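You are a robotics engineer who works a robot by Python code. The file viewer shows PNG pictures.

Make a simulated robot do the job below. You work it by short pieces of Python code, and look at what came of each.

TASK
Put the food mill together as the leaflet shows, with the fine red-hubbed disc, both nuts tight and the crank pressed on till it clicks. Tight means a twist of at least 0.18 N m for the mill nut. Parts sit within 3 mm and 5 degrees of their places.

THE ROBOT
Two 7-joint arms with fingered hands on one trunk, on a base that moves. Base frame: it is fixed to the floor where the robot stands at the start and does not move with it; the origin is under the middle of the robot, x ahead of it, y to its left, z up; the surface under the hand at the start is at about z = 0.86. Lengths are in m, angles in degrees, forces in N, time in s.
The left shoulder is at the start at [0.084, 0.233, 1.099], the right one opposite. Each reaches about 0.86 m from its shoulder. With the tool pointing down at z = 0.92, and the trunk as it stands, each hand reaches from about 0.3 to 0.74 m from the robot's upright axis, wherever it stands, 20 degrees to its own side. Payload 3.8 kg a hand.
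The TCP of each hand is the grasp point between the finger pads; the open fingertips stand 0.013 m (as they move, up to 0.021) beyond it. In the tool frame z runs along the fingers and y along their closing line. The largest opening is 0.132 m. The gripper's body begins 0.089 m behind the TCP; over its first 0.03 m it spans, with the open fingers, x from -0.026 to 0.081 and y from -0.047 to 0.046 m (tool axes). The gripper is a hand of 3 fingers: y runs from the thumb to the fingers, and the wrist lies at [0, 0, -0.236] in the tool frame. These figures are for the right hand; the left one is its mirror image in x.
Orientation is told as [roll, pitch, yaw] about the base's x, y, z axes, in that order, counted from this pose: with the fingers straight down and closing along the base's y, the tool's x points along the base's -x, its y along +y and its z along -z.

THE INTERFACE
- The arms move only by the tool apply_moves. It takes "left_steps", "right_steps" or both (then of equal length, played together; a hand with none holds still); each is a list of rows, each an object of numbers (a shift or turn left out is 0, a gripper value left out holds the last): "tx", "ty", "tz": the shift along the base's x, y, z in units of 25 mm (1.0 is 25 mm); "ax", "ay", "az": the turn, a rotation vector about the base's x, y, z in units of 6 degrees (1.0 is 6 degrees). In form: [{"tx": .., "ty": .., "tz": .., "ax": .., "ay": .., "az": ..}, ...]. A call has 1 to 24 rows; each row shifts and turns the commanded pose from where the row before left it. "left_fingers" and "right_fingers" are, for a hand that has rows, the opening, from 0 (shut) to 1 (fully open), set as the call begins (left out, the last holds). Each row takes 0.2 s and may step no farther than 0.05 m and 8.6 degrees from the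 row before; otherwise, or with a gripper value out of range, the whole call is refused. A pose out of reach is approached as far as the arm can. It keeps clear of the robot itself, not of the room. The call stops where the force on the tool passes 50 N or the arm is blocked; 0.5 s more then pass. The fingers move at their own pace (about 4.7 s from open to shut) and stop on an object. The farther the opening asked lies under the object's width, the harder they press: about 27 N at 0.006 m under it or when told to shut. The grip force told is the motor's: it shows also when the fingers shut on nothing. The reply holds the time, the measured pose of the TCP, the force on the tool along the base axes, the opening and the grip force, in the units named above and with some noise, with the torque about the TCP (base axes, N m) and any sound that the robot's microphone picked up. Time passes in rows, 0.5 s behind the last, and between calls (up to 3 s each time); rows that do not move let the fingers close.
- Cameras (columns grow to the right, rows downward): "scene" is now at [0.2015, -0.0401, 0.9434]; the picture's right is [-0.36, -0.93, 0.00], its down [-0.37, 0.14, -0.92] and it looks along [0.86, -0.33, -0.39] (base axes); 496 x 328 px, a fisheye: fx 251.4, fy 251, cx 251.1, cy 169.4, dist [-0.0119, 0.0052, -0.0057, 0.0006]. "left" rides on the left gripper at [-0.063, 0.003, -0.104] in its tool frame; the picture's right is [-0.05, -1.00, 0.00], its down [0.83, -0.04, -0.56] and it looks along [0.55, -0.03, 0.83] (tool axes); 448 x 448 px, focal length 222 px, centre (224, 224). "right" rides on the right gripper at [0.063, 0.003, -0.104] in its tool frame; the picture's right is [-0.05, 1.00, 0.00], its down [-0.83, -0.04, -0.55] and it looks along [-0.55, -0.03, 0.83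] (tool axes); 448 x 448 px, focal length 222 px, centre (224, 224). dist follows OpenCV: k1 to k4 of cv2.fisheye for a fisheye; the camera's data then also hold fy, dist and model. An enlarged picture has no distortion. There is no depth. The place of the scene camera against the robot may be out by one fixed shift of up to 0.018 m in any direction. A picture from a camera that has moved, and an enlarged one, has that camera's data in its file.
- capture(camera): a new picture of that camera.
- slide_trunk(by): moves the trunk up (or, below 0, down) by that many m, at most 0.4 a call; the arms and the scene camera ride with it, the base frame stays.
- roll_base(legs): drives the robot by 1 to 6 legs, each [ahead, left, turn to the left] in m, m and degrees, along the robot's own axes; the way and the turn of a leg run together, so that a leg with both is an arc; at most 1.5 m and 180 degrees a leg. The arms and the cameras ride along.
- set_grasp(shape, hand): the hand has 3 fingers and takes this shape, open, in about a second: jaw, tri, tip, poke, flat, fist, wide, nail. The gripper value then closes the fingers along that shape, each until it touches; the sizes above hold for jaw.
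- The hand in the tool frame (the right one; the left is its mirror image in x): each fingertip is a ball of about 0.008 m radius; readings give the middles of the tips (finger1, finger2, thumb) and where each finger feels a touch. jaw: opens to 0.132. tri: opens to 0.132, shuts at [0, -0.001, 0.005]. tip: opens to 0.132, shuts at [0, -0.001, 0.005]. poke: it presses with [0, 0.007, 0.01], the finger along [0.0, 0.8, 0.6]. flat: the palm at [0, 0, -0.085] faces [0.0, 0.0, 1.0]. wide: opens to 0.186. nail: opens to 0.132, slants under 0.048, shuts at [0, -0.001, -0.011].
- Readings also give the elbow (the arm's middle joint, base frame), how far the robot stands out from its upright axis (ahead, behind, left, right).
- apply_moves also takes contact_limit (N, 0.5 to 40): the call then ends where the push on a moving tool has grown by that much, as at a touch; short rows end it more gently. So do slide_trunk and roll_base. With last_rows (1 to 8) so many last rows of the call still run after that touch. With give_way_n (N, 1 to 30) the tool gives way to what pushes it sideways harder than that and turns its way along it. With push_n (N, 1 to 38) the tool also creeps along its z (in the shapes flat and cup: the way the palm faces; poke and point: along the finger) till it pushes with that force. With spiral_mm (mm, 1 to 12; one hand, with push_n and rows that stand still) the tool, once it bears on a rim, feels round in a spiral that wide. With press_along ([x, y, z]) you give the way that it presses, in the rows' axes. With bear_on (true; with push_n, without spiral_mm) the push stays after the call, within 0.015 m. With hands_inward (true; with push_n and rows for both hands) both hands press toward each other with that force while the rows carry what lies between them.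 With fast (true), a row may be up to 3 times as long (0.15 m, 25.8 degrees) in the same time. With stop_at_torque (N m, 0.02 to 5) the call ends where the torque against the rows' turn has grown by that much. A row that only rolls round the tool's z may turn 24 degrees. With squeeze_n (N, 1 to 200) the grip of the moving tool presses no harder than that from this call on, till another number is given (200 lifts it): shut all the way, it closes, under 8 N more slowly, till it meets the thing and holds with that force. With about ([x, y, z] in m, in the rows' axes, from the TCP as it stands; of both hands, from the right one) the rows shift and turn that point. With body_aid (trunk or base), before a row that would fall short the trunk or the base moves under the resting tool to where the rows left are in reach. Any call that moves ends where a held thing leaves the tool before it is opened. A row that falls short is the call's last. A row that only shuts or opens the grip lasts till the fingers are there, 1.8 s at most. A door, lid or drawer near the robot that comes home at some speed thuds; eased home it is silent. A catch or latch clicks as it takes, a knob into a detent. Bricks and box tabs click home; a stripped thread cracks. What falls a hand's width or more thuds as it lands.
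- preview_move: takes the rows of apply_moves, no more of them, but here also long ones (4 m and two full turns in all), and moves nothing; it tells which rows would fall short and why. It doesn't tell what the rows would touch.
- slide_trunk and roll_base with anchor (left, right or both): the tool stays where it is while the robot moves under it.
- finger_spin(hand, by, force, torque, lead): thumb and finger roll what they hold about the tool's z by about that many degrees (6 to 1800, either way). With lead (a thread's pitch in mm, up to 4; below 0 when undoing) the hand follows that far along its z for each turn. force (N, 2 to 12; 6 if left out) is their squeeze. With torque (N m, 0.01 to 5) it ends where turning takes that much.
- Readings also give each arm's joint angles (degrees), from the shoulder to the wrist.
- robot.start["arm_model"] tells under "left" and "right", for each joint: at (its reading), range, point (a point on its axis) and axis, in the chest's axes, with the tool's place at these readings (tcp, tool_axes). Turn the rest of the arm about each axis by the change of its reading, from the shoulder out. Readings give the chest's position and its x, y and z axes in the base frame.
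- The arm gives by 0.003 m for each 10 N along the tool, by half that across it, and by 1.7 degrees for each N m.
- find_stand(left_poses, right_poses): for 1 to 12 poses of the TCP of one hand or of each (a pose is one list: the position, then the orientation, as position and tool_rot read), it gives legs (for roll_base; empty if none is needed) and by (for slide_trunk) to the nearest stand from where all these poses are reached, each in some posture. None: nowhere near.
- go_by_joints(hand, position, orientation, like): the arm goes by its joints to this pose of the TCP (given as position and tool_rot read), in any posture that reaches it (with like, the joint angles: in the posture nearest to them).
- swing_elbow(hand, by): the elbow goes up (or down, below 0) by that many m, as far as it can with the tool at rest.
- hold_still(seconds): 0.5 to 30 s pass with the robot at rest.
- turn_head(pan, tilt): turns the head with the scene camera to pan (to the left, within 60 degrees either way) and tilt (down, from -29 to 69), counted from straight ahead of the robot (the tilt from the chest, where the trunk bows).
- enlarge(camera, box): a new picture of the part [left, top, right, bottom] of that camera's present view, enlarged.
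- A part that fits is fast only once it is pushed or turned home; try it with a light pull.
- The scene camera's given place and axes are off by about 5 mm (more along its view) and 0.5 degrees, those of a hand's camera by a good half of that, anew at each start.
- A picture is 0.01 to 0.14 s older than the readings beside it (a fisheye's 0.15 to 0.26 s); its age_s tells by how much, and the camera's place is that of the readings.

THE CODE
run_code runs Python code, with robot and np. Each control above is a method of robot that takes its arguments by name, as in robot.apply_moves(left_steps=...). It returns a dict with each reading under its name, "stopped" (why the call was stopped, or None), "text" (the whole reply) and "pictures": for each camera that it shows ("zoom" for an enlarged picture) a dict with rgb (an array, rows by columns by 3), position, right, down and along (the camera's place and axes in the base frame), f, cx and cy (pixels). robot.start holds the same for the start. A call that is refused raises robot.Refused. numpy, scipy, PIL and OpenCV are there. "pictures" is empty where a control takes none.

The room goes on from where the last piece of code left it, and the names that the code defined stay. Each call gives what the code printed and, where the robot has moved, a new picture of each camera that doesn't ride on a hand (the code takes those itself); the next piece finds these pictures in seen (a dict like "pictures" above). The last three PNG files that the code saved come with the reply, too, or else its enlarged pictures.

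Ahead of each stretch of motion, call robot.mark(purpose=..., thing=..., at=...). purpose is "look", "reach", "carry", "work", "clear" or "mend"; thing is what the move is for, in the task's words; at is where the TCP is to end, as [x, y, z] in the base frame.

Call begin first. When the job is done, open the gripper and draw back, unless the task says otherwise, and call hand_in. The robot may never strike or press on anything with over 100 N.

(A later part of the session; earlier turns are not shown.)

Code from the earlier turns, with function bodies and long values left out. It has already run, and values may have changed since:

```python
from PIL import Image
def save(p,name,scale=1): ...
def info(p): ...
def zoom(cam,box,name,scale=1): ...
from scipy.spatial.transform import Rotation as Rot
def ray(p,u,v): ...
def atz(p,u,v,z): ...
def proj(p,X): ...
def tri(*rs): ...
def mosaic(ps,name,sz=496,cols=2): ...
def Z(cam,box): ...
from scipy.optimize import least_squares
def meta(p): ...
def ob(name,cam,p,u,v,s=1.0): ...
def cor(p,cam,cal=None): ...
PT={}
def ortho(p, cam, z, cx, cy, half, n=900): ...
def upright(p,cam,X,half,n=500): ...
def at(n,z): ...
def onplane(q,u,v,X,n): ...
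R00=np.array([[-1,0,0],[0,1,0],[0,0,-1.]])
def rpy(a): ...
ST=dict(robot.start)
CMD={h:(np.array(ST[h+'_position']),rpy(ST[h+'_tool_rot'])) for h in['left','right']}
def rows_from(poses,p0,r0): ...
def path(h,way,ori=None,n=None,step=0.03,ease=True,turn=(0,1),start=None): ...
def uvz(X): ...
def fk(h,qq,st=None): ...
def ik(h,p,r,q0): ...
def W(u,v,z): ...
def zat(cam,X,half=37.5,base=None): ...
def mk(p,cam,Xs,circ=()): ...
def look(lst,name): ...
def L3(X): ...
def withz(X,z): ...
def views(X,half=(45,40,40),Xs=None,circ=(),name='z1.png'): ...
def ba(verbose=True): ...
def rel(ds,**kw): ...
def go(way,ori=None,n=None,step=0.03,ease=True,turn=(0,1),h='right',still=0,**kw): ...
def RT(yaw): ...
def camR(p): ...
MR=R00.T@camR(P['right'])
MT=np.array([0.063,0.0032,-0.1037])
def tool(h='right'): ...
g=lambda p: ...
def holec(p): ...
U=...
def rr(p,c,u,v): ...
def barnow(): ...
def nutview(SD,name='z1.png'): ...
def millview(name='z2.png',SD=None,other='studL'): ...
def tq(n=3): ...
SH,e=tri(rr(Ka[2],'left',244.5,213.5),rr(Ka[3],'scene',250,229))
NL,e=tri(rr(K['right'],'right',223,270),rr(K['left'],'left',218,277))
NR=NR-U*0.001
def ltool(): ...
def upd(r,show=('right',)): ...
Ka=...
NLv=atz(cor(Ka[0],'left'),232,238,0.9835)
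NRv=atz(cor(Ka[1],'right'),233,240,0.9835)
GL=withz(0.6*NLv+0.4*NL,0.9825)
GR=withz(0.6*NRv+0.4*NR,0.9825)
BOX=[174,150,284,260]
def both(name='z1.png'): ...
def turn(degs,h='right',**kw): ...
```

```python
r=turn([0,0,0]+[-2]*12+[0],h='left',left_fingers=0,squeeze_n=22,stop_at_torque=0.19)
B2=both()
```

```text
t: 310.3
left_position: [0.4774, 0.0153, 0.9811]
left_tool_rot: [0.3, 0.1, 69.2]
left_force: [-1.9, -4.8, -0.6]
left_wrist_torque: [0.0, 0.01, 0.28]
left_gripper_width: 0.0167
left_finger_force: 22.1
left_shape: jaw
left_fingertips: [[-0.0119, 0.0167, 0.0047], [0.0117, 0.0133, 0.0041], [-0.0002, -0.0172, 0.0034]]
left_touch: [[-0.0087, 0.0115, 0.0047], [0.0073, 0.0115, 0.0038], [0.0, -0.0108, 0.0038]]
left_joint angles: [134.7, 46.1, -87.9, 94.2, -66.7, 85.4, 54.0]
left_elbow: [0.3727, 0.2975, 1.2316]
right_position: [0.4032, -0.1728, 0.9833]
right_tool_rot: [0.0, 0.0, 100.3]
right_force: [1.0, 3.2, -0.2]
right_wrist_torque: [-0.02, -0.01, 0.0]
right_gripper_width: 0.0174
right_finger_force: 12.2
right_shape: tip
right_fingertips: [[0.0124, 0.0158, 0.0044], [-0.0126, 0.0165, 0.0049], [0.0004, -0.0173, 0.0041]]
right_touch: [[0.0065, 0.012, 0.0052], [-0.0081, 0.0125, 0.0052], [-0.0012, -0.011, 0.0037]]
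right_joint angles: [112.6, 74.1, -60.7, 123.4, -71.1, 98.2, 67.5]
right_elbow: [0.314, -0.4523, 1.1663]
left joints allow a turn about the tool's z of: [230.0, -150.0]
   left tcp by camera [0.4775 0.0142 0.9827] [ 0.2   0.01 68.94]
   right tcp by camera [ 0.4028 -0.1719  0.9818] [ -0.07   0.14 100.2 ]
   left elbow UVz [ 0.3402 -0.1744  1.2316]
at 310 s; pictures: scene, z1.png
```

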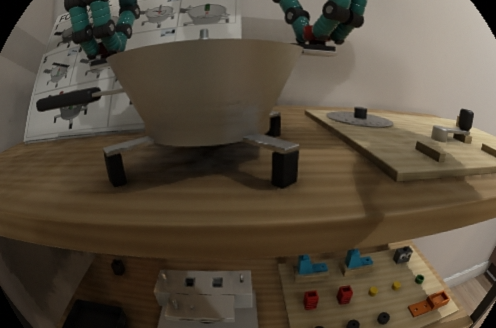

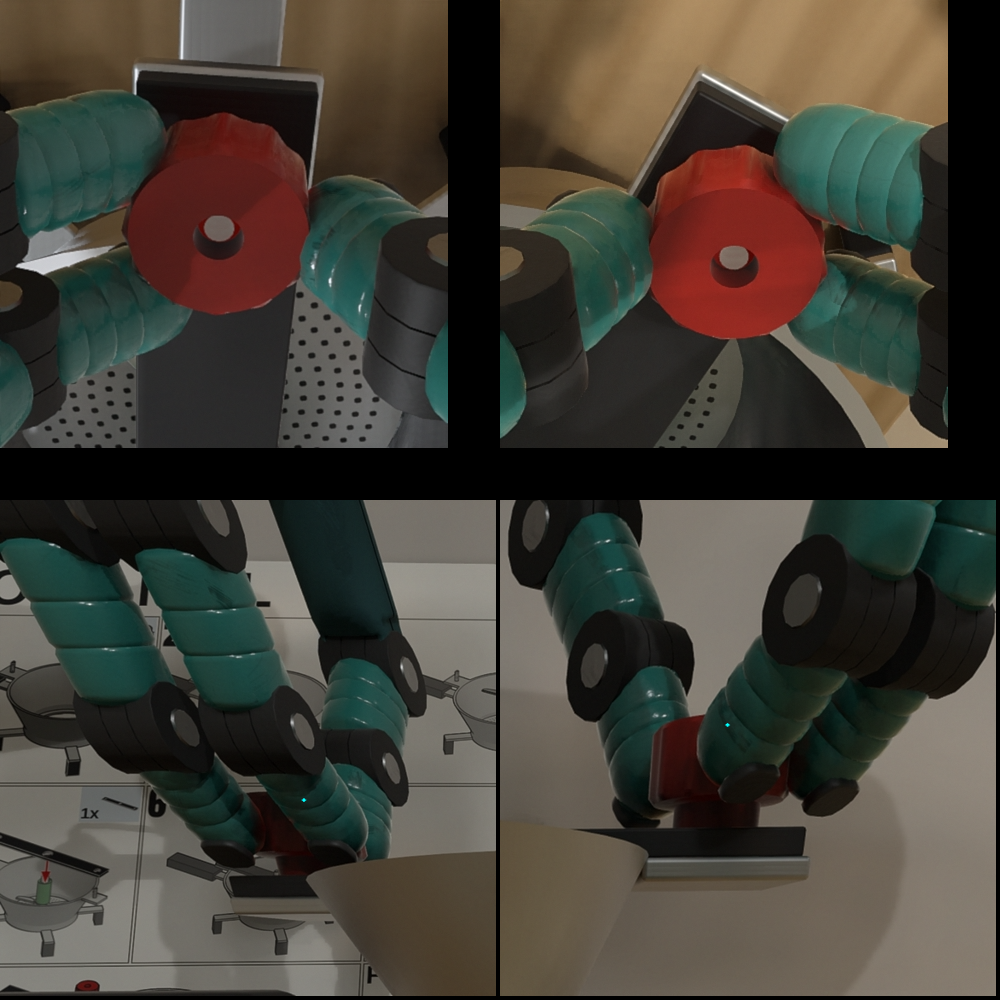

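```python
r=turn([0,0,0]+[-2]*13+[0],h='right',right_fingers=0,squeeze_n=22,stop_at_torque=0.28)
vals=[(ST['left_wrist_torque'][2],ST['right_wrist_torque'][2])]
for i in range(2):
    q_=robot.hold_still(seconds=0.5); vals.append((q_['left_wrist_torque'][2],q_['right_wrist_torque'][2]))
print(vals,np.mean(vals,0))
B3=both()
```

```text
t: 315.4
left_position: [0.4787, 0.0163, 0.9811]
left_tool_rot: [0.2, 0.0, 69.2]
left_force: [2.7, -0.9, 0.9]
left_wrist_torque: [0.0, 0.0, 0.17]
left_gripper_width: 0.0162
left_finger_force: 21.8
left_shape: jaw
left_fingertips: [[-0.0119, 0.0167, 0.0047], [0.0127, 0.0128, 0.0048], [-0.0002, -0.0172, 0.0034]]
left_touch: [[-0.0088, 0.0118, 0.005], [0.007, 0.0101, 0.0055], [0.0004, -0.0106, 0.0038]]
left_joint angles: [134.7, 46.2, -87.9, 94.1, -66.7, 85.5, 53.9]
left_elbow: [0.3727, 0.2942, 1.2308]
right_position: [0.4025, -0.1735, 0.9821]
right_tool_rot: [0.1, 0.0, 74.6]
right_force: [-0.9, -0.6, 1.0]
right_wrist_torque: [0.0, 0.02, 0.24]
right_gripper_width: 0.0171
right_finger_force: 21.9
right_shape: tip
right_fingertips: [[0.0115, 0.0145, 0.0049], [-0.0116, 0.0185, 0.0049], [0.0006, -0.0156, 0.0035]]
right_touch: [[0.0072, 0.0115, 0.0044], [-0.0089, 0.0134, 0.0047], [0.001, -0.0094, 0.0035]]
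right_joint angles: [113.8, 74.5, -62.4, 123.4, -70.6, 97.5, 92.7]
right_elbow: [0.3087, -0.4489, 1.1707]
right joints allow a turn about the tool's z of: [80.0, -270.0]
   left tcp by camera [0.4794 0.0158 0.9818] [ 0.11 -0.16 69.08]
   right tcp by camera [ 0.4007 -0.1711  0.9818] [ 0.26  0.23 74.68]
   left elbow UVz [ 0.3371 -0.1734  1.2308]
[(0.17, 0.24), (0.17, 0.26), (0.21, 0.25)] [0.1833 0.25  ]
at 316 s; pictures: scene, z1.png
```

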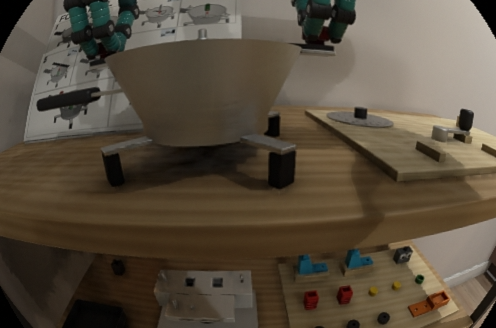

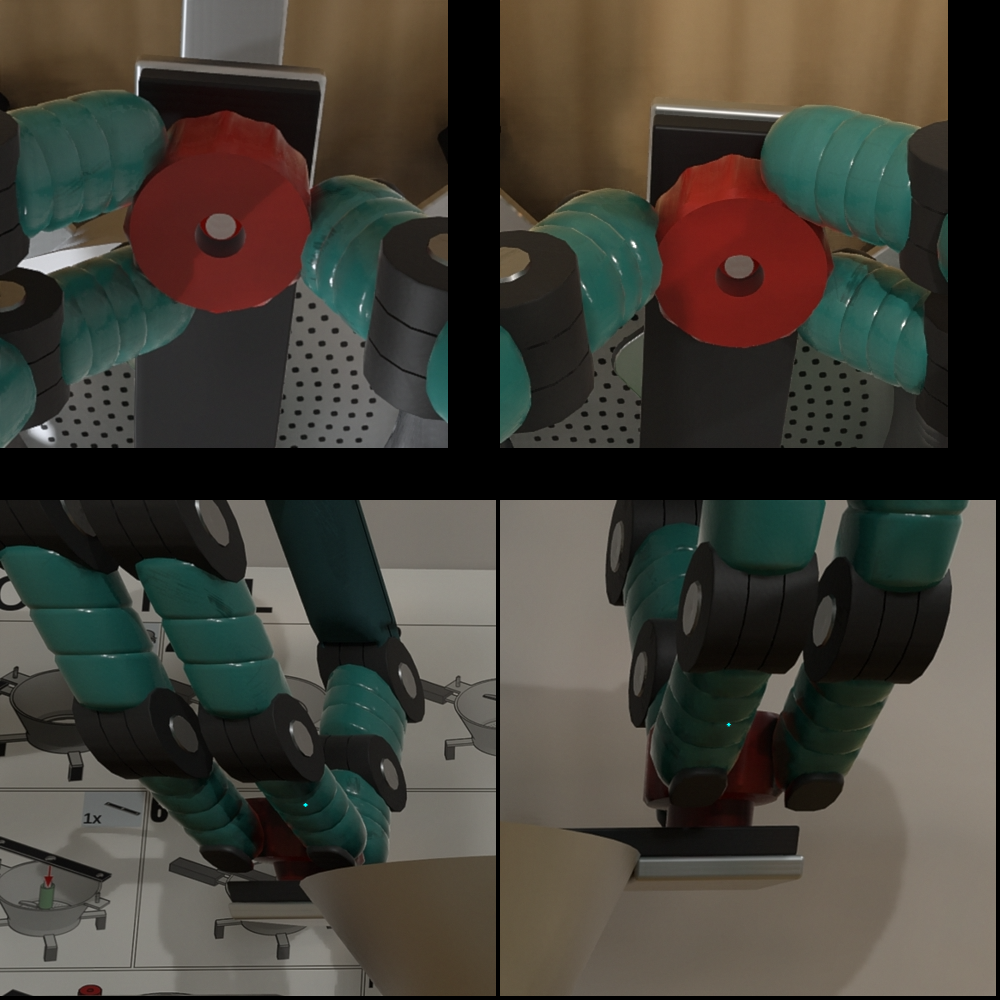

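```python
r=turn([-2]*4+[0],h='left',stop_at_torque=0.14)
vals=[(ST['left_wrist_torque'][2],ST['right_wrist_torque'][2])]
for i in range(2):
    q_=robot.hold_still(seconds=0.5); vals.append((q_['left_wrist_torque'][2],q_['right_wrist_torque'][2]))
print(vals,np.mean(vals,0),[k for k in q_ if 'sound' in k])
B4=both()
```

```text
t: 317.9
left_position: [0.4786, 0.0163, 0.9811]
left_tool_rot: [0.2, 0.0, 61.4]
left_force: [2.2, -1.6, 0.2]
left_wrist_torque: [-0.01, 0.0, 0.27]
left_gripper_width: 0.0164
left_finger_force: 21.7
left_shape: jaw
left_fingertips: [[-0.0119, 0.0167, 0.0047], [0.0124, 0.0118, 0.0038], [-0.0002, -0.0172, 0.0034]]
left_touch: [[-0.0099, 0.0126, 0.005], [0.0069, 0.0098, 0.0033], [-0.0004, -0.0115, 0.0043]]
left_joint angles: [133.9, 46.2, -86.8, 94.2, -67.4, 86.2, 46.3]
left_elbow: [0.3767, 0.2937, 1.2269]
right_position: [0.4028, -0.1732, 0.982]
right_tool_rot: [0.2, 0.0, 74.6]
right_force: [-2.7, 2.0, 0.0]
right_wrist_torque: [0.0, 0.06, 0.21]
right_gripper_width: 0.0171
right_finger_force: 22.2
right_shape: tip
right_fingertips: [[0.0115, 0.0145, 0.0049], [-0.0116, 0.0185, 0.0049], [0.0006, -0.0156, 0.0035]]
right_touch: [[0.0071, 0.0116, 0.0049], [-0.0088, 0.0127, 0.0051], [-0.0005, -0.01, 0.0029]]
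right_joint angles: [113.8, 74.4, -62.4, 123.4, -70.6, 97.5, 92.7]
right_elbow: [0.3116, -0.4543, 1.1688]
left joints allow a turn about the tool's z of: [220.0, -150.0]
   left tcp by camera [0.4791 0.0172 0.9815] [ 0.1  -0.07 61.02]
   right tcp by camera [ 0.4009 -0.1707  0.9818] [ 0.28  0.25 74.67]
   left elbow UVz [ 0.3378 -0.1694  1.2269]
[(0.27, 0.21), (0.26, 0.25), (0.3, 0.28)] [0.2767 0.2467] []
at 319 s; pictures: scene, z1.png
```

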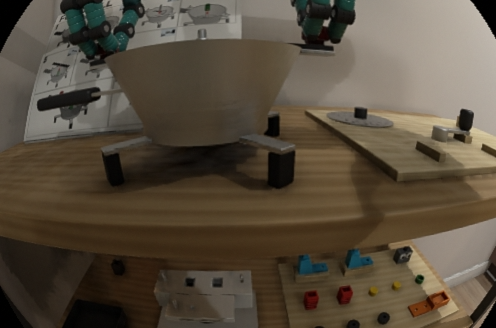

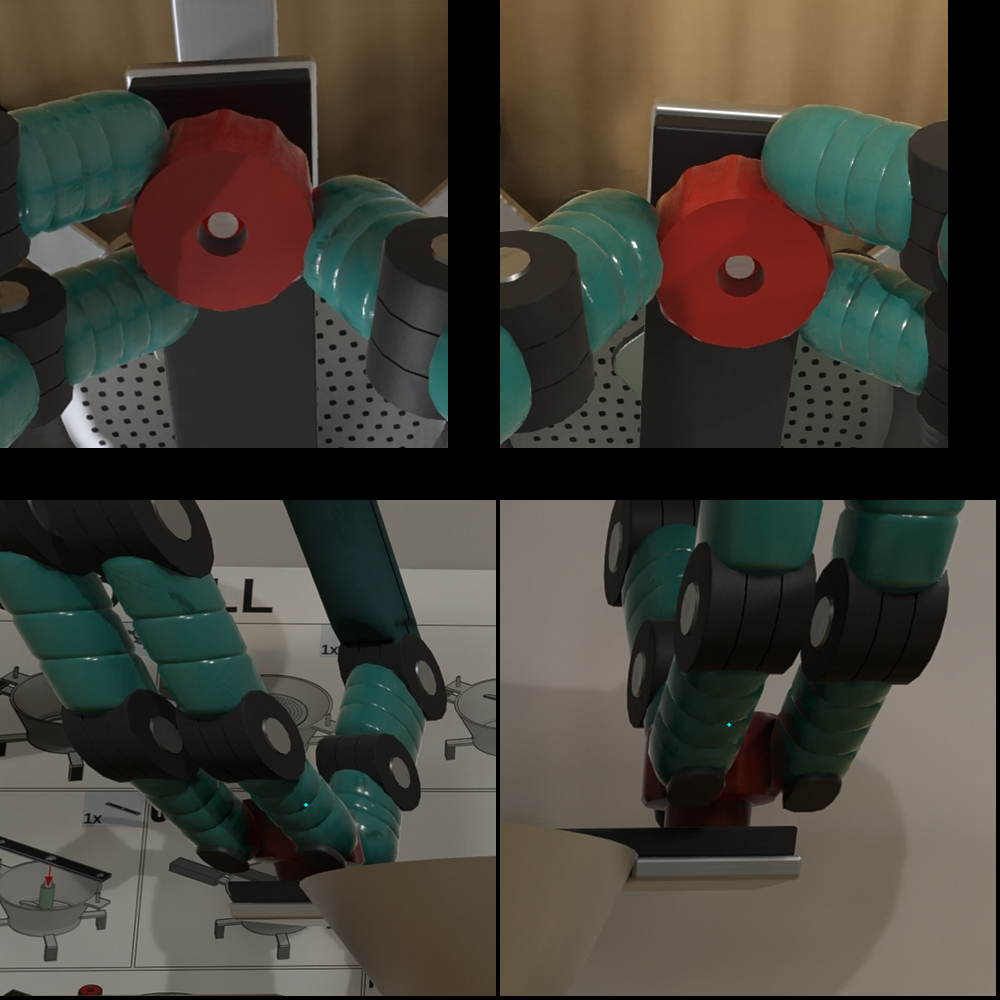

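```python
PL=W(0.205,0.06,1.11)
robot.mark(purpose='clear',thing='both mill nuts',at=L3(withz(NR,1.02)))
upd(robot.apply_moves(left_steps=[{}]*3,right_steps=[{}]*3,left_fingers=0.29,right_fingers=0.29),('left','right'))
t,R=tool(); tl,_=ltool(); x=np.array(ST['left_joint angles']); ok=True
for s in np.linspace(0.2,1,5):
    x,e=ik('left',withz(tl,1.04)*(1-s)+PL*s,rpy([0,0,58]),x); el=uvz(fk('left',x)[2][3]); print(el,round(e,2)); ok&=el[0]<0.365
CH=PT['crank hub top']; G=withz(CH,0.8865)
rs=path('right',[withz(t,1.03),withz(G,1.0),withz(G,0.912)],[0,0,54],n=12,turn=(0.15,0.9))+[{}]
ls=path('left',[withz(tl,1.04),PL],[0,0,58],n=12,turn=(0.3,1))+[{}]
tx=robot.preview_move(left_steps=ls,right_steps=rs)['text']; print(tx)
if ok and tx.startswith('every') and 'touch' not in ST['text']:
    robot.mark(purpose='reach',thing='crank',at=L3(G))
    upd(robot.apply_moves(left_steps=ls,right_steps=rs,left_fingers=0.8),('left','right'))
    K=views(CH,half=(60,37.5,25),circ=[(CH,0.012)])
    PT['SH']=SH
    Ka=look([('left','SH'),('scene','SH'),('left','NL'),('left','NR')],'z2.png')
    pc=Z('right',[110,10,350,250]); Image.fromarray(ortho(pc,'right',0.886,CH[0]-0.008,CH[1]-0.025,0.05,1000)).save('z3.png')
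```

```text
t: 320.5
left_position: [0.4776, 0.0157, 0.981]
left_tool_rot: [0.1, 0.0, 60.8]
left_force: [0.3, 0.9, -0.1]
left_mean force: [0.67, -0.31, -0.73]
left_wrist_torque: [-0.02, 0.05, -0.03]
left_gripper_width: 0.0372
left_finger_force: 0.0
left_shape: jaw
left_fingertips: [[-0.012, 0.0269, 0.0052], [0.0108, 0.0284, 0.0066], [-0.0002, -0.0285, 0.0035]]
left_joint angles: [133.9, 46.2, -86.7, 94.2, -67.4, 86.3, 45.9]
left_elbow: [0.3767, 0.2937, 1.2269]
right_position: [0.403, -0.1732, 0.9822]
right_tool_rot: [0.2, 0.1, 74.3]
right_force: [-0.9, 0.0, -0.7]
right_mean force: [-0.57, 0.0, 0.32]
right_wrist_torque: [-0.03, -0.01, 0.0]
right_gripper_width: 0.0383
right_finger_force: 0.2
right_shape: tip
right_fingertips: [[0.0116, 0.0265, 0.0048], [-0.0117, 0.0271, 0.0047], [-0.0005, -0.0284, 0.0044]]
right_joint angles: [113.8, 74.4, -62.4, 123.3, -70.7, 97.5, 93.1]
right_elbow: [0.3111, -0.4552, 1.1688]
left joints allow a turn about the tool's z of: [220.0, -150.0]
right joints allow a turn about the tool's z of: [80.0, -270.0]
   left tcp by camera [0.4781 0.0169 0.9818] [ 0.1  -0.14 60.62]
   right tcp by camera [ 0.4016 -0.172   0.9829] [ 0.21  0.22 74.35]
   left elbow UVz [ 0.3378 -0.1694  1.2269]
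[ 0.3385 -0.1847  1.2524] 0.01
[ 0.3422 -0.1883  1.2546] 0.0
[ 0.344  -0.1908  1.2568] 0.0
[ 0.3439 -0.1922  1.259 ] 0.0
[ 0.3415 -0.1922  1.2614] 0.01
every row is in reach
left fingertips at the last pose, as now bent (base frame): [[0.537, 0.12, 1.105], [0.523, 0.1, 1.104], [0.577, 0.081, 1.106]]
right fingertips at the last pose, as now bent (base frame): [[0.337, -0.362, 0.906], [0.351, -0.342, 0.907], [0.388, -0.384, 0.908]]
t: 323.3
left_position: [0.5531, 0.0957, 1.1101]
left_tool_rot: [0.4, 0.3, 58.4]
left_force: [0.7, 0.3, 0.2]
left_wrist_torque: [0.05, -0.01, 0.0]
left_gripper_width: 0.1053
left_finger_force: 0.1
left_shape: jaw
left_fingertips: [[-0.0117, 0.0602, 0.005], [0.012, 0.061, 0.0047], [-0.0002, -0.0614, 0.0037]]
left_joint angles: [140.4, 48.8, -83.9, 67.7, -64.4, 104.4, 20.0]
left_elbow: [0.3565, 0.3013, 1.2587]
right_position: [0.3661, -0.3678, 0.9117]
right_tool_rot: [0.1, -0.1, 53.8]
right_force: [0.0, 0.0, 0.1]
right_wrist_torque: [-0.02, -0.01, -0.01]
right_gripper_width: 0.0383
right_finger_force: 0.0
right_shape: tip
right_fingertips: [[0.0116, 0.0265, 0.0048], [-0.0117, 0.0271, 0.0047], [-0.0005, -0.0284, 0.0044]]
right_joint angles: [92.5, 112.4, -65.1, 129.9, -74.7, 80.6, 77.7]
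right_elbow: [0.1241, -0.539, 1.1882]
left joints allow a turn about the tool's z of: [190.0, -160.0]
right joints allow a turn about the tool's z of: [90.0, -250.0]
   left tcp by camera [0.5549 0.0965 1.1107] [ 0.13  0.26 57.99]
   right tcp by camera [ 0.3653 -0.3665  0.9139] [ 0.07 -0.16 53.8 ]
   left elbow UVz [ 0.3388 -0.191   1.2587]
right [[225.9, 225.7]]
left [[725.8, 226.2]]
scene [[212.3, 771.0]]
left SH pred in mosaic [228.3 226.9]
scene SH pred in mosaic [772.  228.1]
left NL pred in mosaic [225.9 724.8]
left NR pred in mosaic [725.7 728.2]
at 323 s; pictures: scene, z1.png, z2.png, z3.png
```

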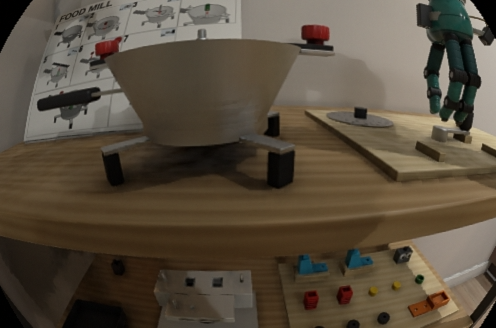

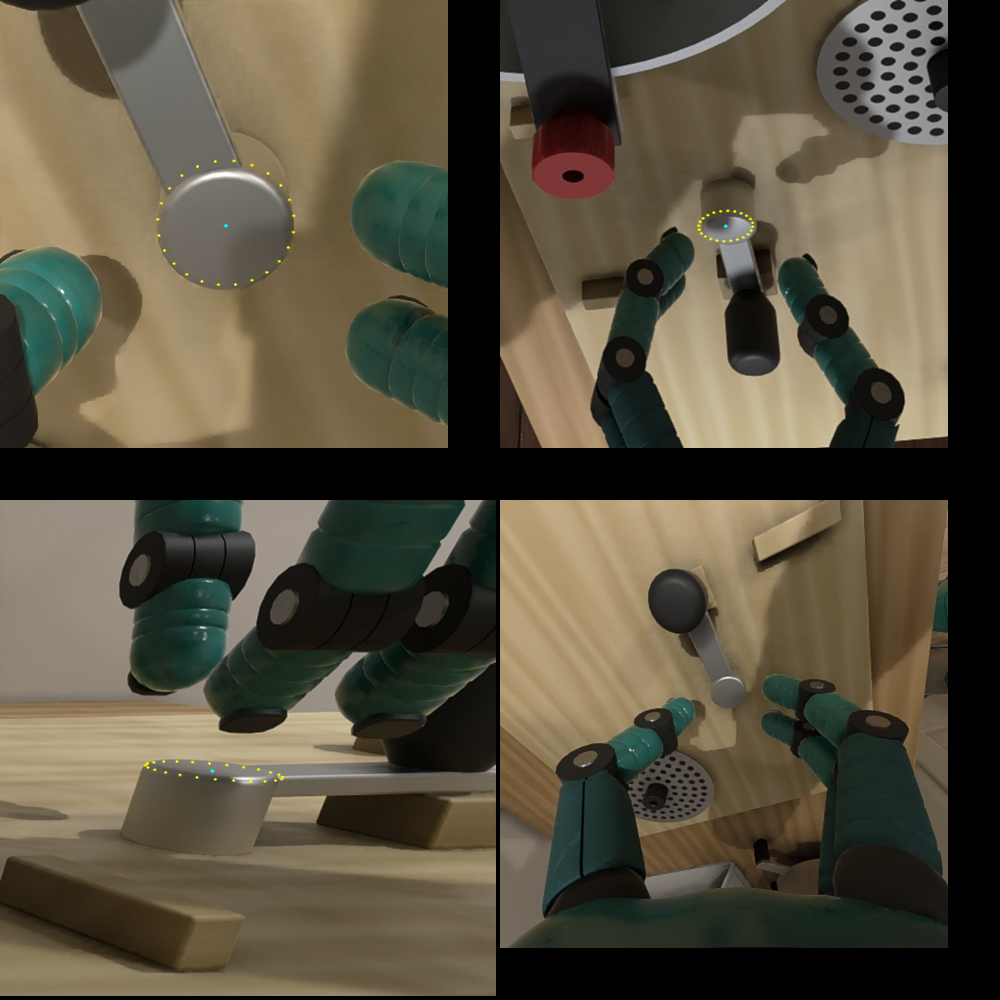

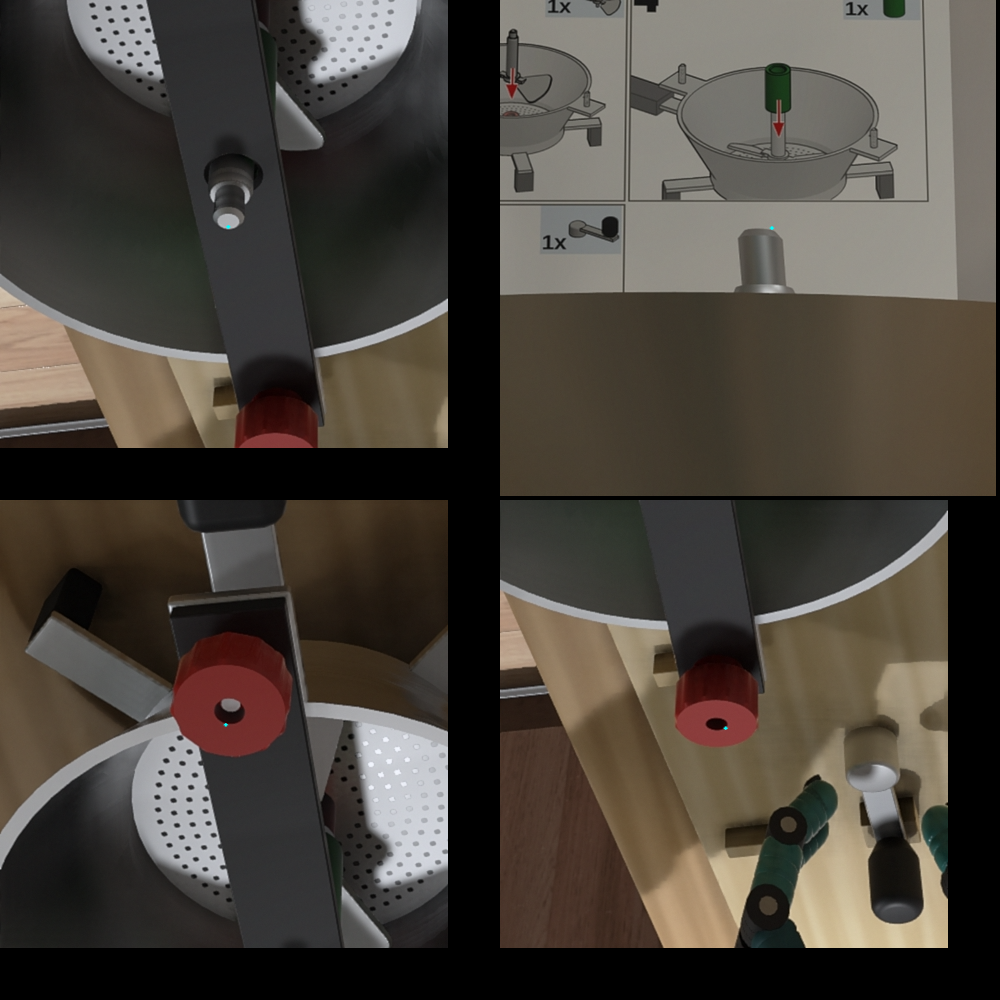

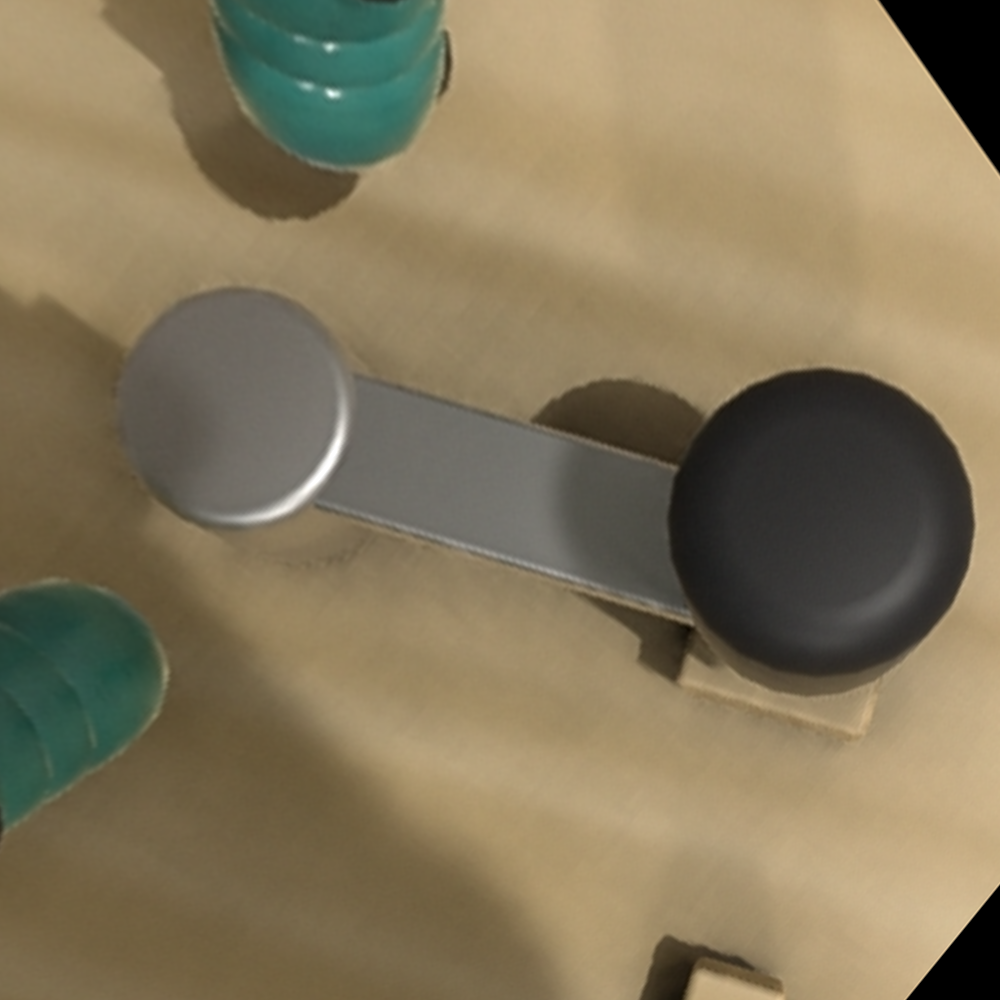

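```python
SH,e=tri(rr(Ka[0],'left',228,220.5),rr(Ka[1],'scene',260,230)); print('shaft',SH,e)
NL=atz(cor(Ka[2],'left'),229.5,211.5,0.9838); NR=atz(cor(Ka[3],'left'),216.5,224,0.9838); d=NL-NR; MA=np.degrees(np.arctan2(d[0],d[1])); print(NL,NR,(NL+NR)/2,MA)
G=withz([0.3655,-0.3667,0],0.8865)-RT(54)[:,1]*0.001
go([G],[0,0,54],n=3,right_fingers=0.24)
t,R=tool(); print('hub in tool',R.T@(np.array([0.3655,-0.3667,0.888])-t))
if abs(ST['right_force'][2])<4:
    rel([(0,0,0)]*4,right_fingers=0,squeeze_n=7.5)
K=views(CH,half=(60,37.5,25),circ=[(CH,0.012)])
```

```text
shaft [ 0.4401 -0.075   0.9814] [0. 0.]
[0.4802 0.0197 0.9838] [ 0.401  -0.1701  0.9838] [ 0.4406 -0.0752  0.9838] 22.649852177413013
t: 324.3
right_position: [0.3662, -0.3688, 0.8849]
right_tool_rot: [-0.4, -0.2, 54.3]
right_force: [0.5, -0.9, 2.4]
right_wrist_torque: [0.0, 0.01, -0.01]
right_gripper_width: 0.033
right_finger_force: 0.2
right_shape: tip
right_fingertips: [[0.0124, 0.0229, 0.005], [-0.0115, 0.0225, 0.0053], [-0.0003, -0.025, 0.0038]]
right_touch: [[0.0134, 0.0222, 0.0134], -, -]
right_joint angles: [89.3, 111.5, -67.0, 130.8, -78.8, 76.3, 78.3]
right_elbow: [0.1291, -0.5416, 1.1858]
right joints allow a turn about the tool's z of: [90.0, -250.0]
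   right tcp by camera [ 0.3659 -0.367   0.8844] [-0.38 -0.09 54.3 ]
hub in tool [ 0.      0.0005 -0.0036]
t: 326.2
right_position: [0.3665, -0.3686, 0.8847]
right_tool_rot: [-0.4, -0.2, 54.3]
right_force: [0.3, -0.1, 0.2]
right_mean force: [-0.33, 0.16, 1.19]
right_wrist_torque: [-0.01, 0.01, 0.0]
right_gripper_width: 0.0188
right_finger_force: 7.5
right_shape: tip
right_fingertips: [[0.0125, 0.0167, 0.0049], [-0.0122, 0.016, 0.0053], [-0.0001, -0.0175, 0.0028]]
right_touch: [[0.0088, 0.0122, 0.007], [-0.0066, 0.0112, 0.0039], [0.0002, -0.0093, 0.0036]]
right_joint angles: [89.3, 111.5, -67.0, 130.8, -78.8, 76.2, 78.3]
right_elbow: [0.1291, -0.5416, 1.1858]
right joints allow a turn about the tool's z of: [90.0, -250.0]
   right tcp by camera [ 0.3662 -0.3668  0.8842] [-0.37 -0.13 54.27]
right [[227.5, 226.8]]
left [[726.4, 227.6]]
scene [[220.9, 770.3]]
at 326 s; pictures: scene, z1.png
```

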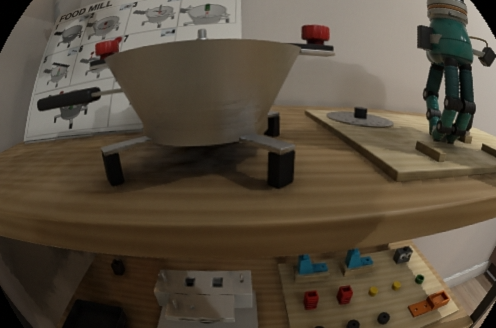

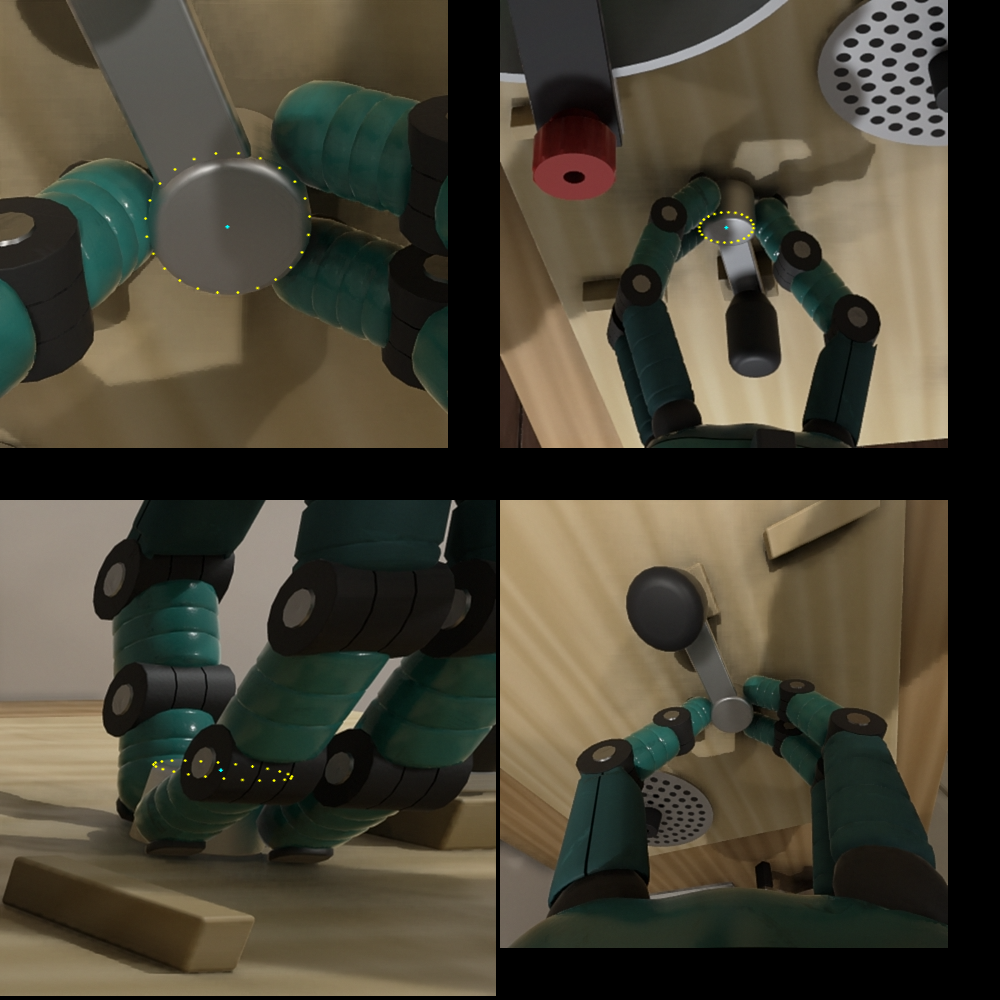

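```python
t,R=tool(); cT=R.T@(atz(cor(K['right'],'right'),231,231,0.8876)-t); print('hub top in tool',cT); cB=cT+[0,0,0.0176]
CY=54.3-(MA-16.4); print(CY)
robot.mark(purpose='carry',thing='crank',at=L3(withz(SH,0.987)))
c0=Z('right',[100,40,310,250])
rel([(0,0,z) for z in (0.004,0.008,0.012,0.016,0.02,0.012,0)])
c1=Z('right',[100,40,310,250]); t,R=tool()
ps_=zat('scene',t+R@np.array([0.025,-0.008,0]),30)
mosaic([c0,c1,upright(ps_,'scene',t+R@np.array([0.025,-0.008,0]),0.05),zat('left',t)],'z1.png')
```

```text
hub top in tool [ 0.0005  0.0012 -0.0034]
48.05014782258698
t: 327.8
right_position: [0.3668, -0.3689, 0.9555]
right_tool_rot: [-0.4, -0.3, 54.2]
right_force: [0.6, 0.3, -1.3]
right_wrist_torque: [-0.02, -0.02, -0.05]
right_gripper_width: 0.0188
right_finger_force: 7.6
right_shape: tip
right_fingertips: [[0.0125, 0.0167, 0.0049], [-0.0118, 0.0146, 0.0043], [-0.0001, -0.0175, 0.0028]]
right_touch: [[0.0073, 0.0112, 0.0051], [-0.0072, 0.0113, 0.0043], [0.0003, -0.0103, 0.0042]]
right_joint angles: [94.9, 113.4, -59.2, 127.6, -69.7, 87.3, 76.2]
right_elbow: [0.1205, -0.5416, 1.193]
right joints allow a turn about the tool's z of: [90.0, -240.0]
   right tcp by camera [ 0.3659 -0.37    0.9567] [-0.44 -0.18 54.22]
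at 328 s; pictures: scene, z1.png
```

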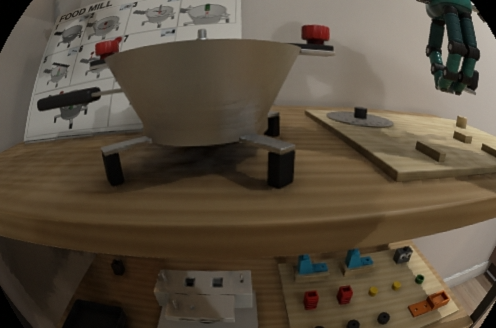

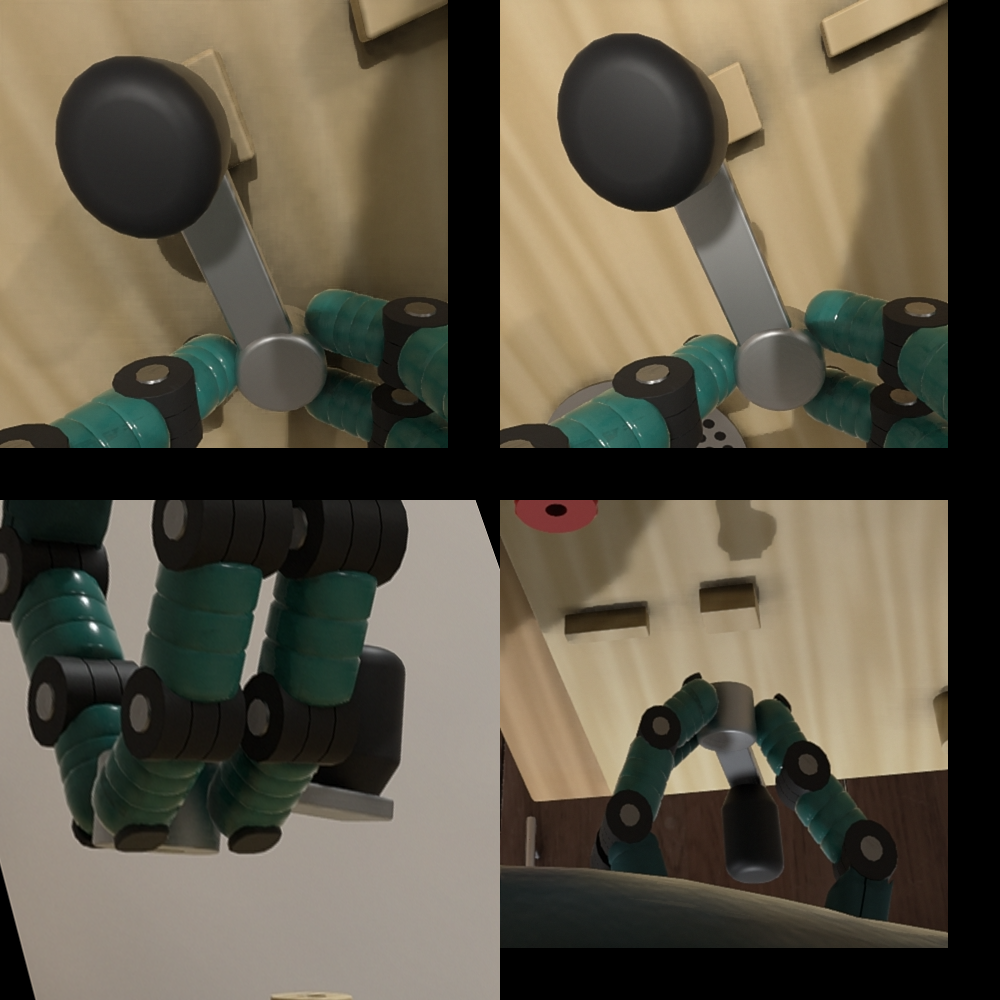

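```python
def toolof(p): R=Rot.from_matrix(camR(p)@MR.T).as_matrix(); return np.array(p['position'])-R@MT,R
t0,R0_=toolof(c0); t1,R1_=toolof(c1)
kT=R0_.T@(atz(cor(c0,'right'),139,150,0.913)-t0); hT=R0_.T@(atz(cor(c0,'right'),281,372,0.886)-t0); print(kT,hT)
gp=np.array([0,0.001,0.0042]); ad=withz(kT-hT,0); ad/=np.linalg.norm(ad); ax=np.cross(ad,[0,0,1])
def f(x):
    Q=Rot.from_rotvec(x[:3]); return np.r_[proj(cor(c1,'right'),t1+R1_@(gp+Q.apply(kT-gp)+x[3:]))-[137,125],proj(cor(c1,'right'),t1+R1_@(gp+Q.apply(hT-gp)+x[3:]))-[279.5,369.5],(x[:3]@ad)/0.015,x[2]/0.015,x[3:]/0.0003]
s=least_squares(f,np.zeros(6),x_scale=[.01]*3+[.001]*3); print('sag',np.degrees(s.x[:3]@ax),'roll',np.degrees(s.x[:3]@ad),'yaw',np.degrees(s.x[2]),s.x[3:])
Q=Rot.from_rotvec(s.x[:3]); cB2=gp+Q.apply(cB-gp)+s.x[3:]; cT2=gp+Q.apply(cT-gp)+s.x[3:]
Rg=Rot.from_euler('z',-(MA-16.4),degrees=True).as_matrix()@R0_@Q.inv().as_matrix(); OG=Rot.from_matrix(Rg@R00.T); print(OG.as_euler('xyz',degrees=True))
G=SH+[0,0,0.005]-Rg@cB2
if abs(np.degrees(np.linalg.norm(s.x[:3])))<9:
    go([[0.378,-0.33,1.025],withz(G,1.025),G],OG,n=15,still=2)
    t,R=tool(); b=t+R@cB2; tp=t+R@cT2; print('bottom - shaft',b-SH)
    K=views(b+[0,0,0.005],half=(45,30,30),Xs=[b,tp,SH],circ=[(b,0.012)])
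    c2=Z('right',[100,40,310,250]); ps_=zat('scene',t+R@np.array([0.025,-0.008,0]),50)
    mosaic([c1,c2,upright(ps_,'scene',t+R@np.array([0.025,-0.008,0]),0.05),zat('left',t+R@np.array([0.025,-0.008,0]),45)],'z2.png')
```

```text
[ 0.0563 -0.0187 -0.0288] [ 0.0005  0.0012 -0.0018]
sag 5.6498656190425525 roll -0.05546513405658377 yaw -0.023493850422254704 [ 0.0001 -0.0001  0.0001]
[-2.326   5.1669 47.8692]
t: 331.4
right_position: [0.4424, -0.0724, 1.0003]
right_tool_rot: [-2.3, 5.3, 47.8]
right_force: [-0.4, 0.7, -0.9]
right_mean force: [0.2, 0.02, -0.59]
right_wrist_torque: [0.03, 0.02, 0.02]
right_gripper_width: 0.0188
right_finger_force: 7.6
right_shape: tip
right_fingertips: [[0.0125, 0.0167, 0.0049], [-0.0118, 0.0146, 0.0043], [-0.0001, -0.0175, 0.0028]]
right_touch: [[0.0077, 0.0118, 0.0053], [-0.0073, 0.0114, 0.0039], [0.0002, -0.0093, 0.0039]]
right_joint angles: [126.3, 52.4, -73.2, 103.5, -70.3, 100.6, 122.6]
right_elbow: [0.3718, -0.3398, 1.2005]
right joints allow a turn about the tool's z of: [50.0, -290.0]
   right tcp by camera [ 0.4422 -0.0723  0.9988] [-2.11  5.38 47.8 ]
bottom - shaft [0.0007 0.0026 0.0033]
right [[227.1, 209.0], [225.0, 271.8], [216.9, 181.3]]
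left [[728.5, 212.3], [723.5, 281.5], [733.0, 208.8]]
scene [[271.6, 751.1], [259.1, 609.2], [291.9, 776.4]]
at 331 s; pictures: scene, z1.png, z2.png
```

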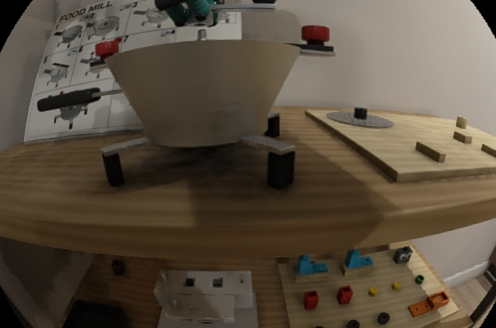

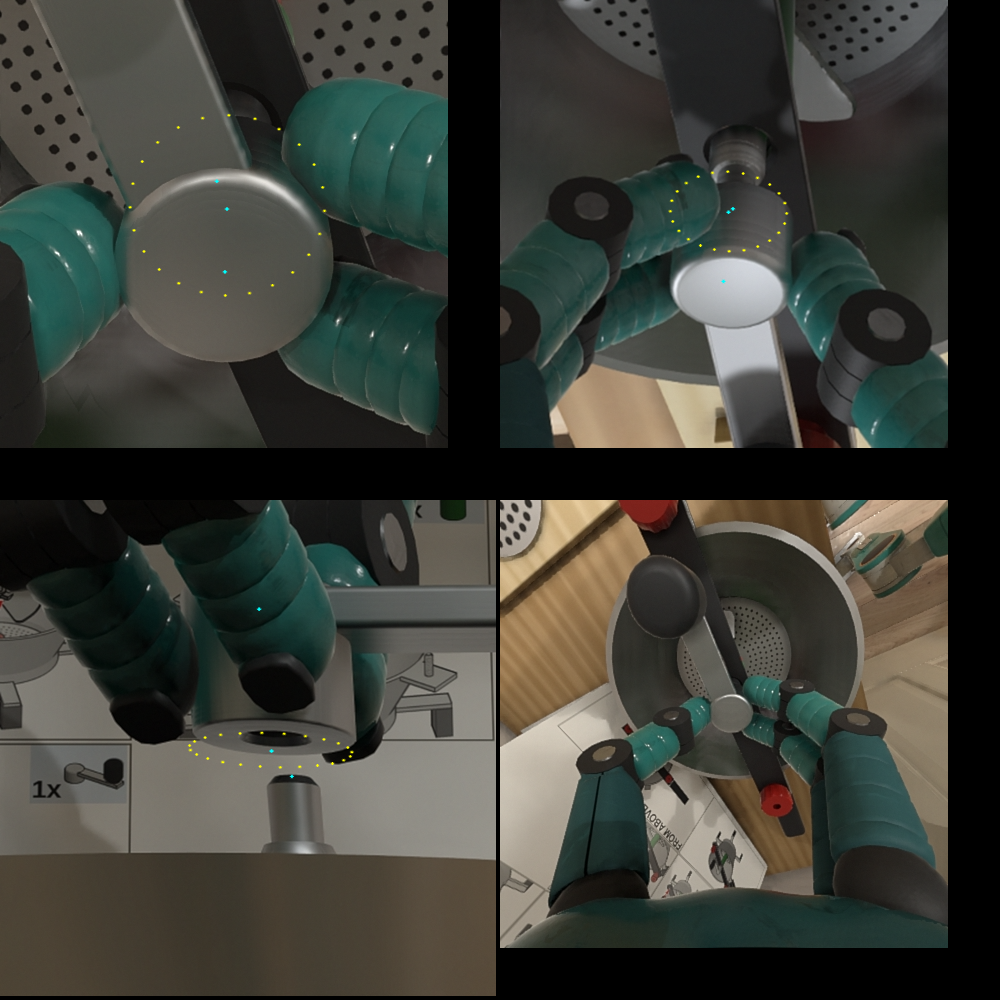

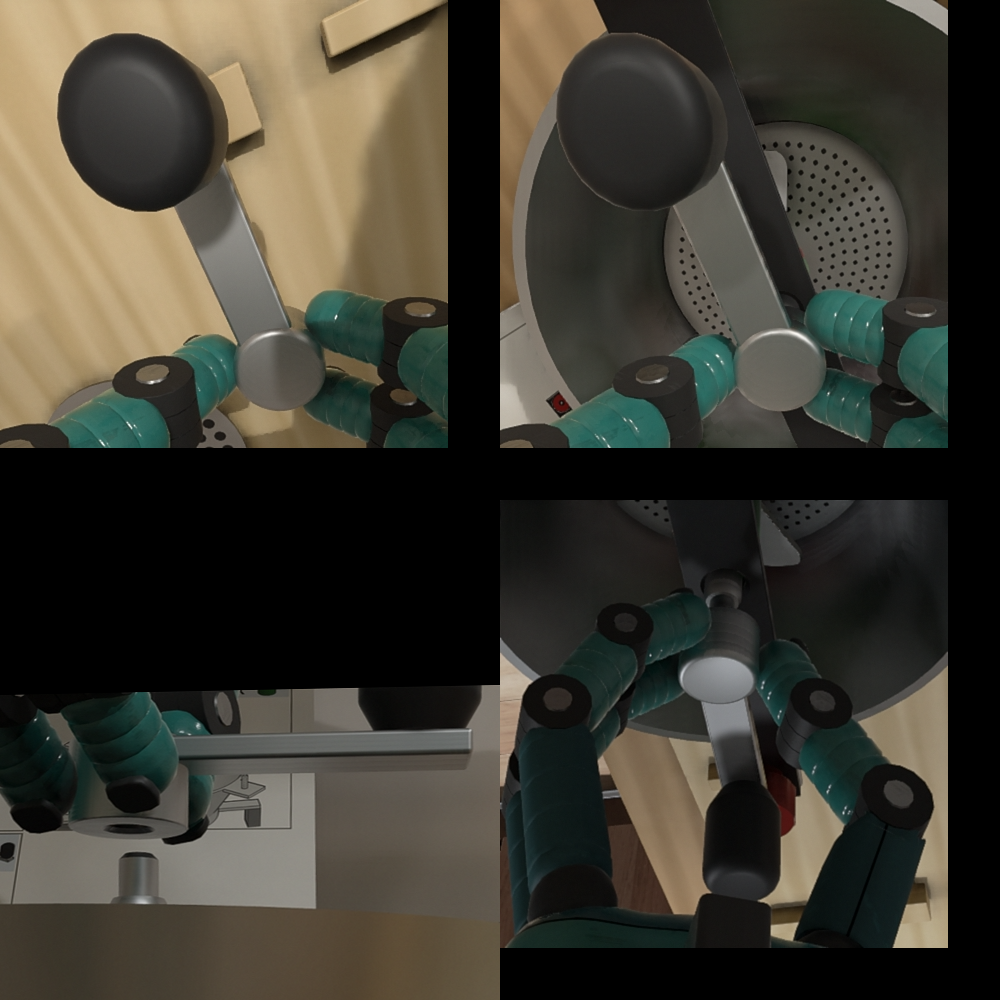

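```python
d=-U*0.0016
r=rel([(d[0],d[1],-0.0015)]+[(0,0,-0.0015)]*8+[(0,0,0)],contact_limit=4)
def crankview():
    t,R=tool(); b=t+R@cB2; tp=t+R@cT2; print('bottom - shaft',b-SH)
    c2=Z('right',[100,40,310,250]); X=withz(SH,0.985)-U*0.022; ps_=zat('scene',X,50); p2=zat('scene',SH,25)
    mosaic([c2,upright(p2,'scene',withz(SH,0.98),0.025),upright(ps_,'scene',X,0.05),mk(zat('left',SH,40),'left',[SH,NL,NR,SH+[0,0,0.0086]])],'z1.png')
crankview()
```

```text
t: 333.6
right_position: [0.4417, -0.0744, 0.9871]
right_tool_rot: [-2.3, 5.4, 47.8]
right_force: [0.4, -0.1, 1.1]
right_wrist_torque: [0.04, 0.0, 0.0]
right_gripper_width: 0.0188
right_finger_force: 7.2
right_shape: tip
right_fingertips: [[0.0125, 0.0167, 0.0049], [-0.0119, 0.0148, 0.0045], [-0.0001, -0.0175, 0.0028]]
right_touch: [[0.0079, 0.0113, 0.0049], [-0.0071, 0.0117, 0.0043], [0.0003, -0.0098, 0.0037]]
right_joint angles: [125.0, 52.5, -73.8, 104.5, -71.5, 99.5, 123.0]
right_elbow: [0.3766, -0.3415, 1.1915]
right joints allow a turn about the tool's z of: [50.0, -300.0]
   right tcp by camera [ 0.4419 -0.0741  0.9866] [-2.17  5.54 47.77]
bottom - shaft [ 0.0004  0.0009 -0.009 ]
at 334 s; pictures: scene, z1.png
```

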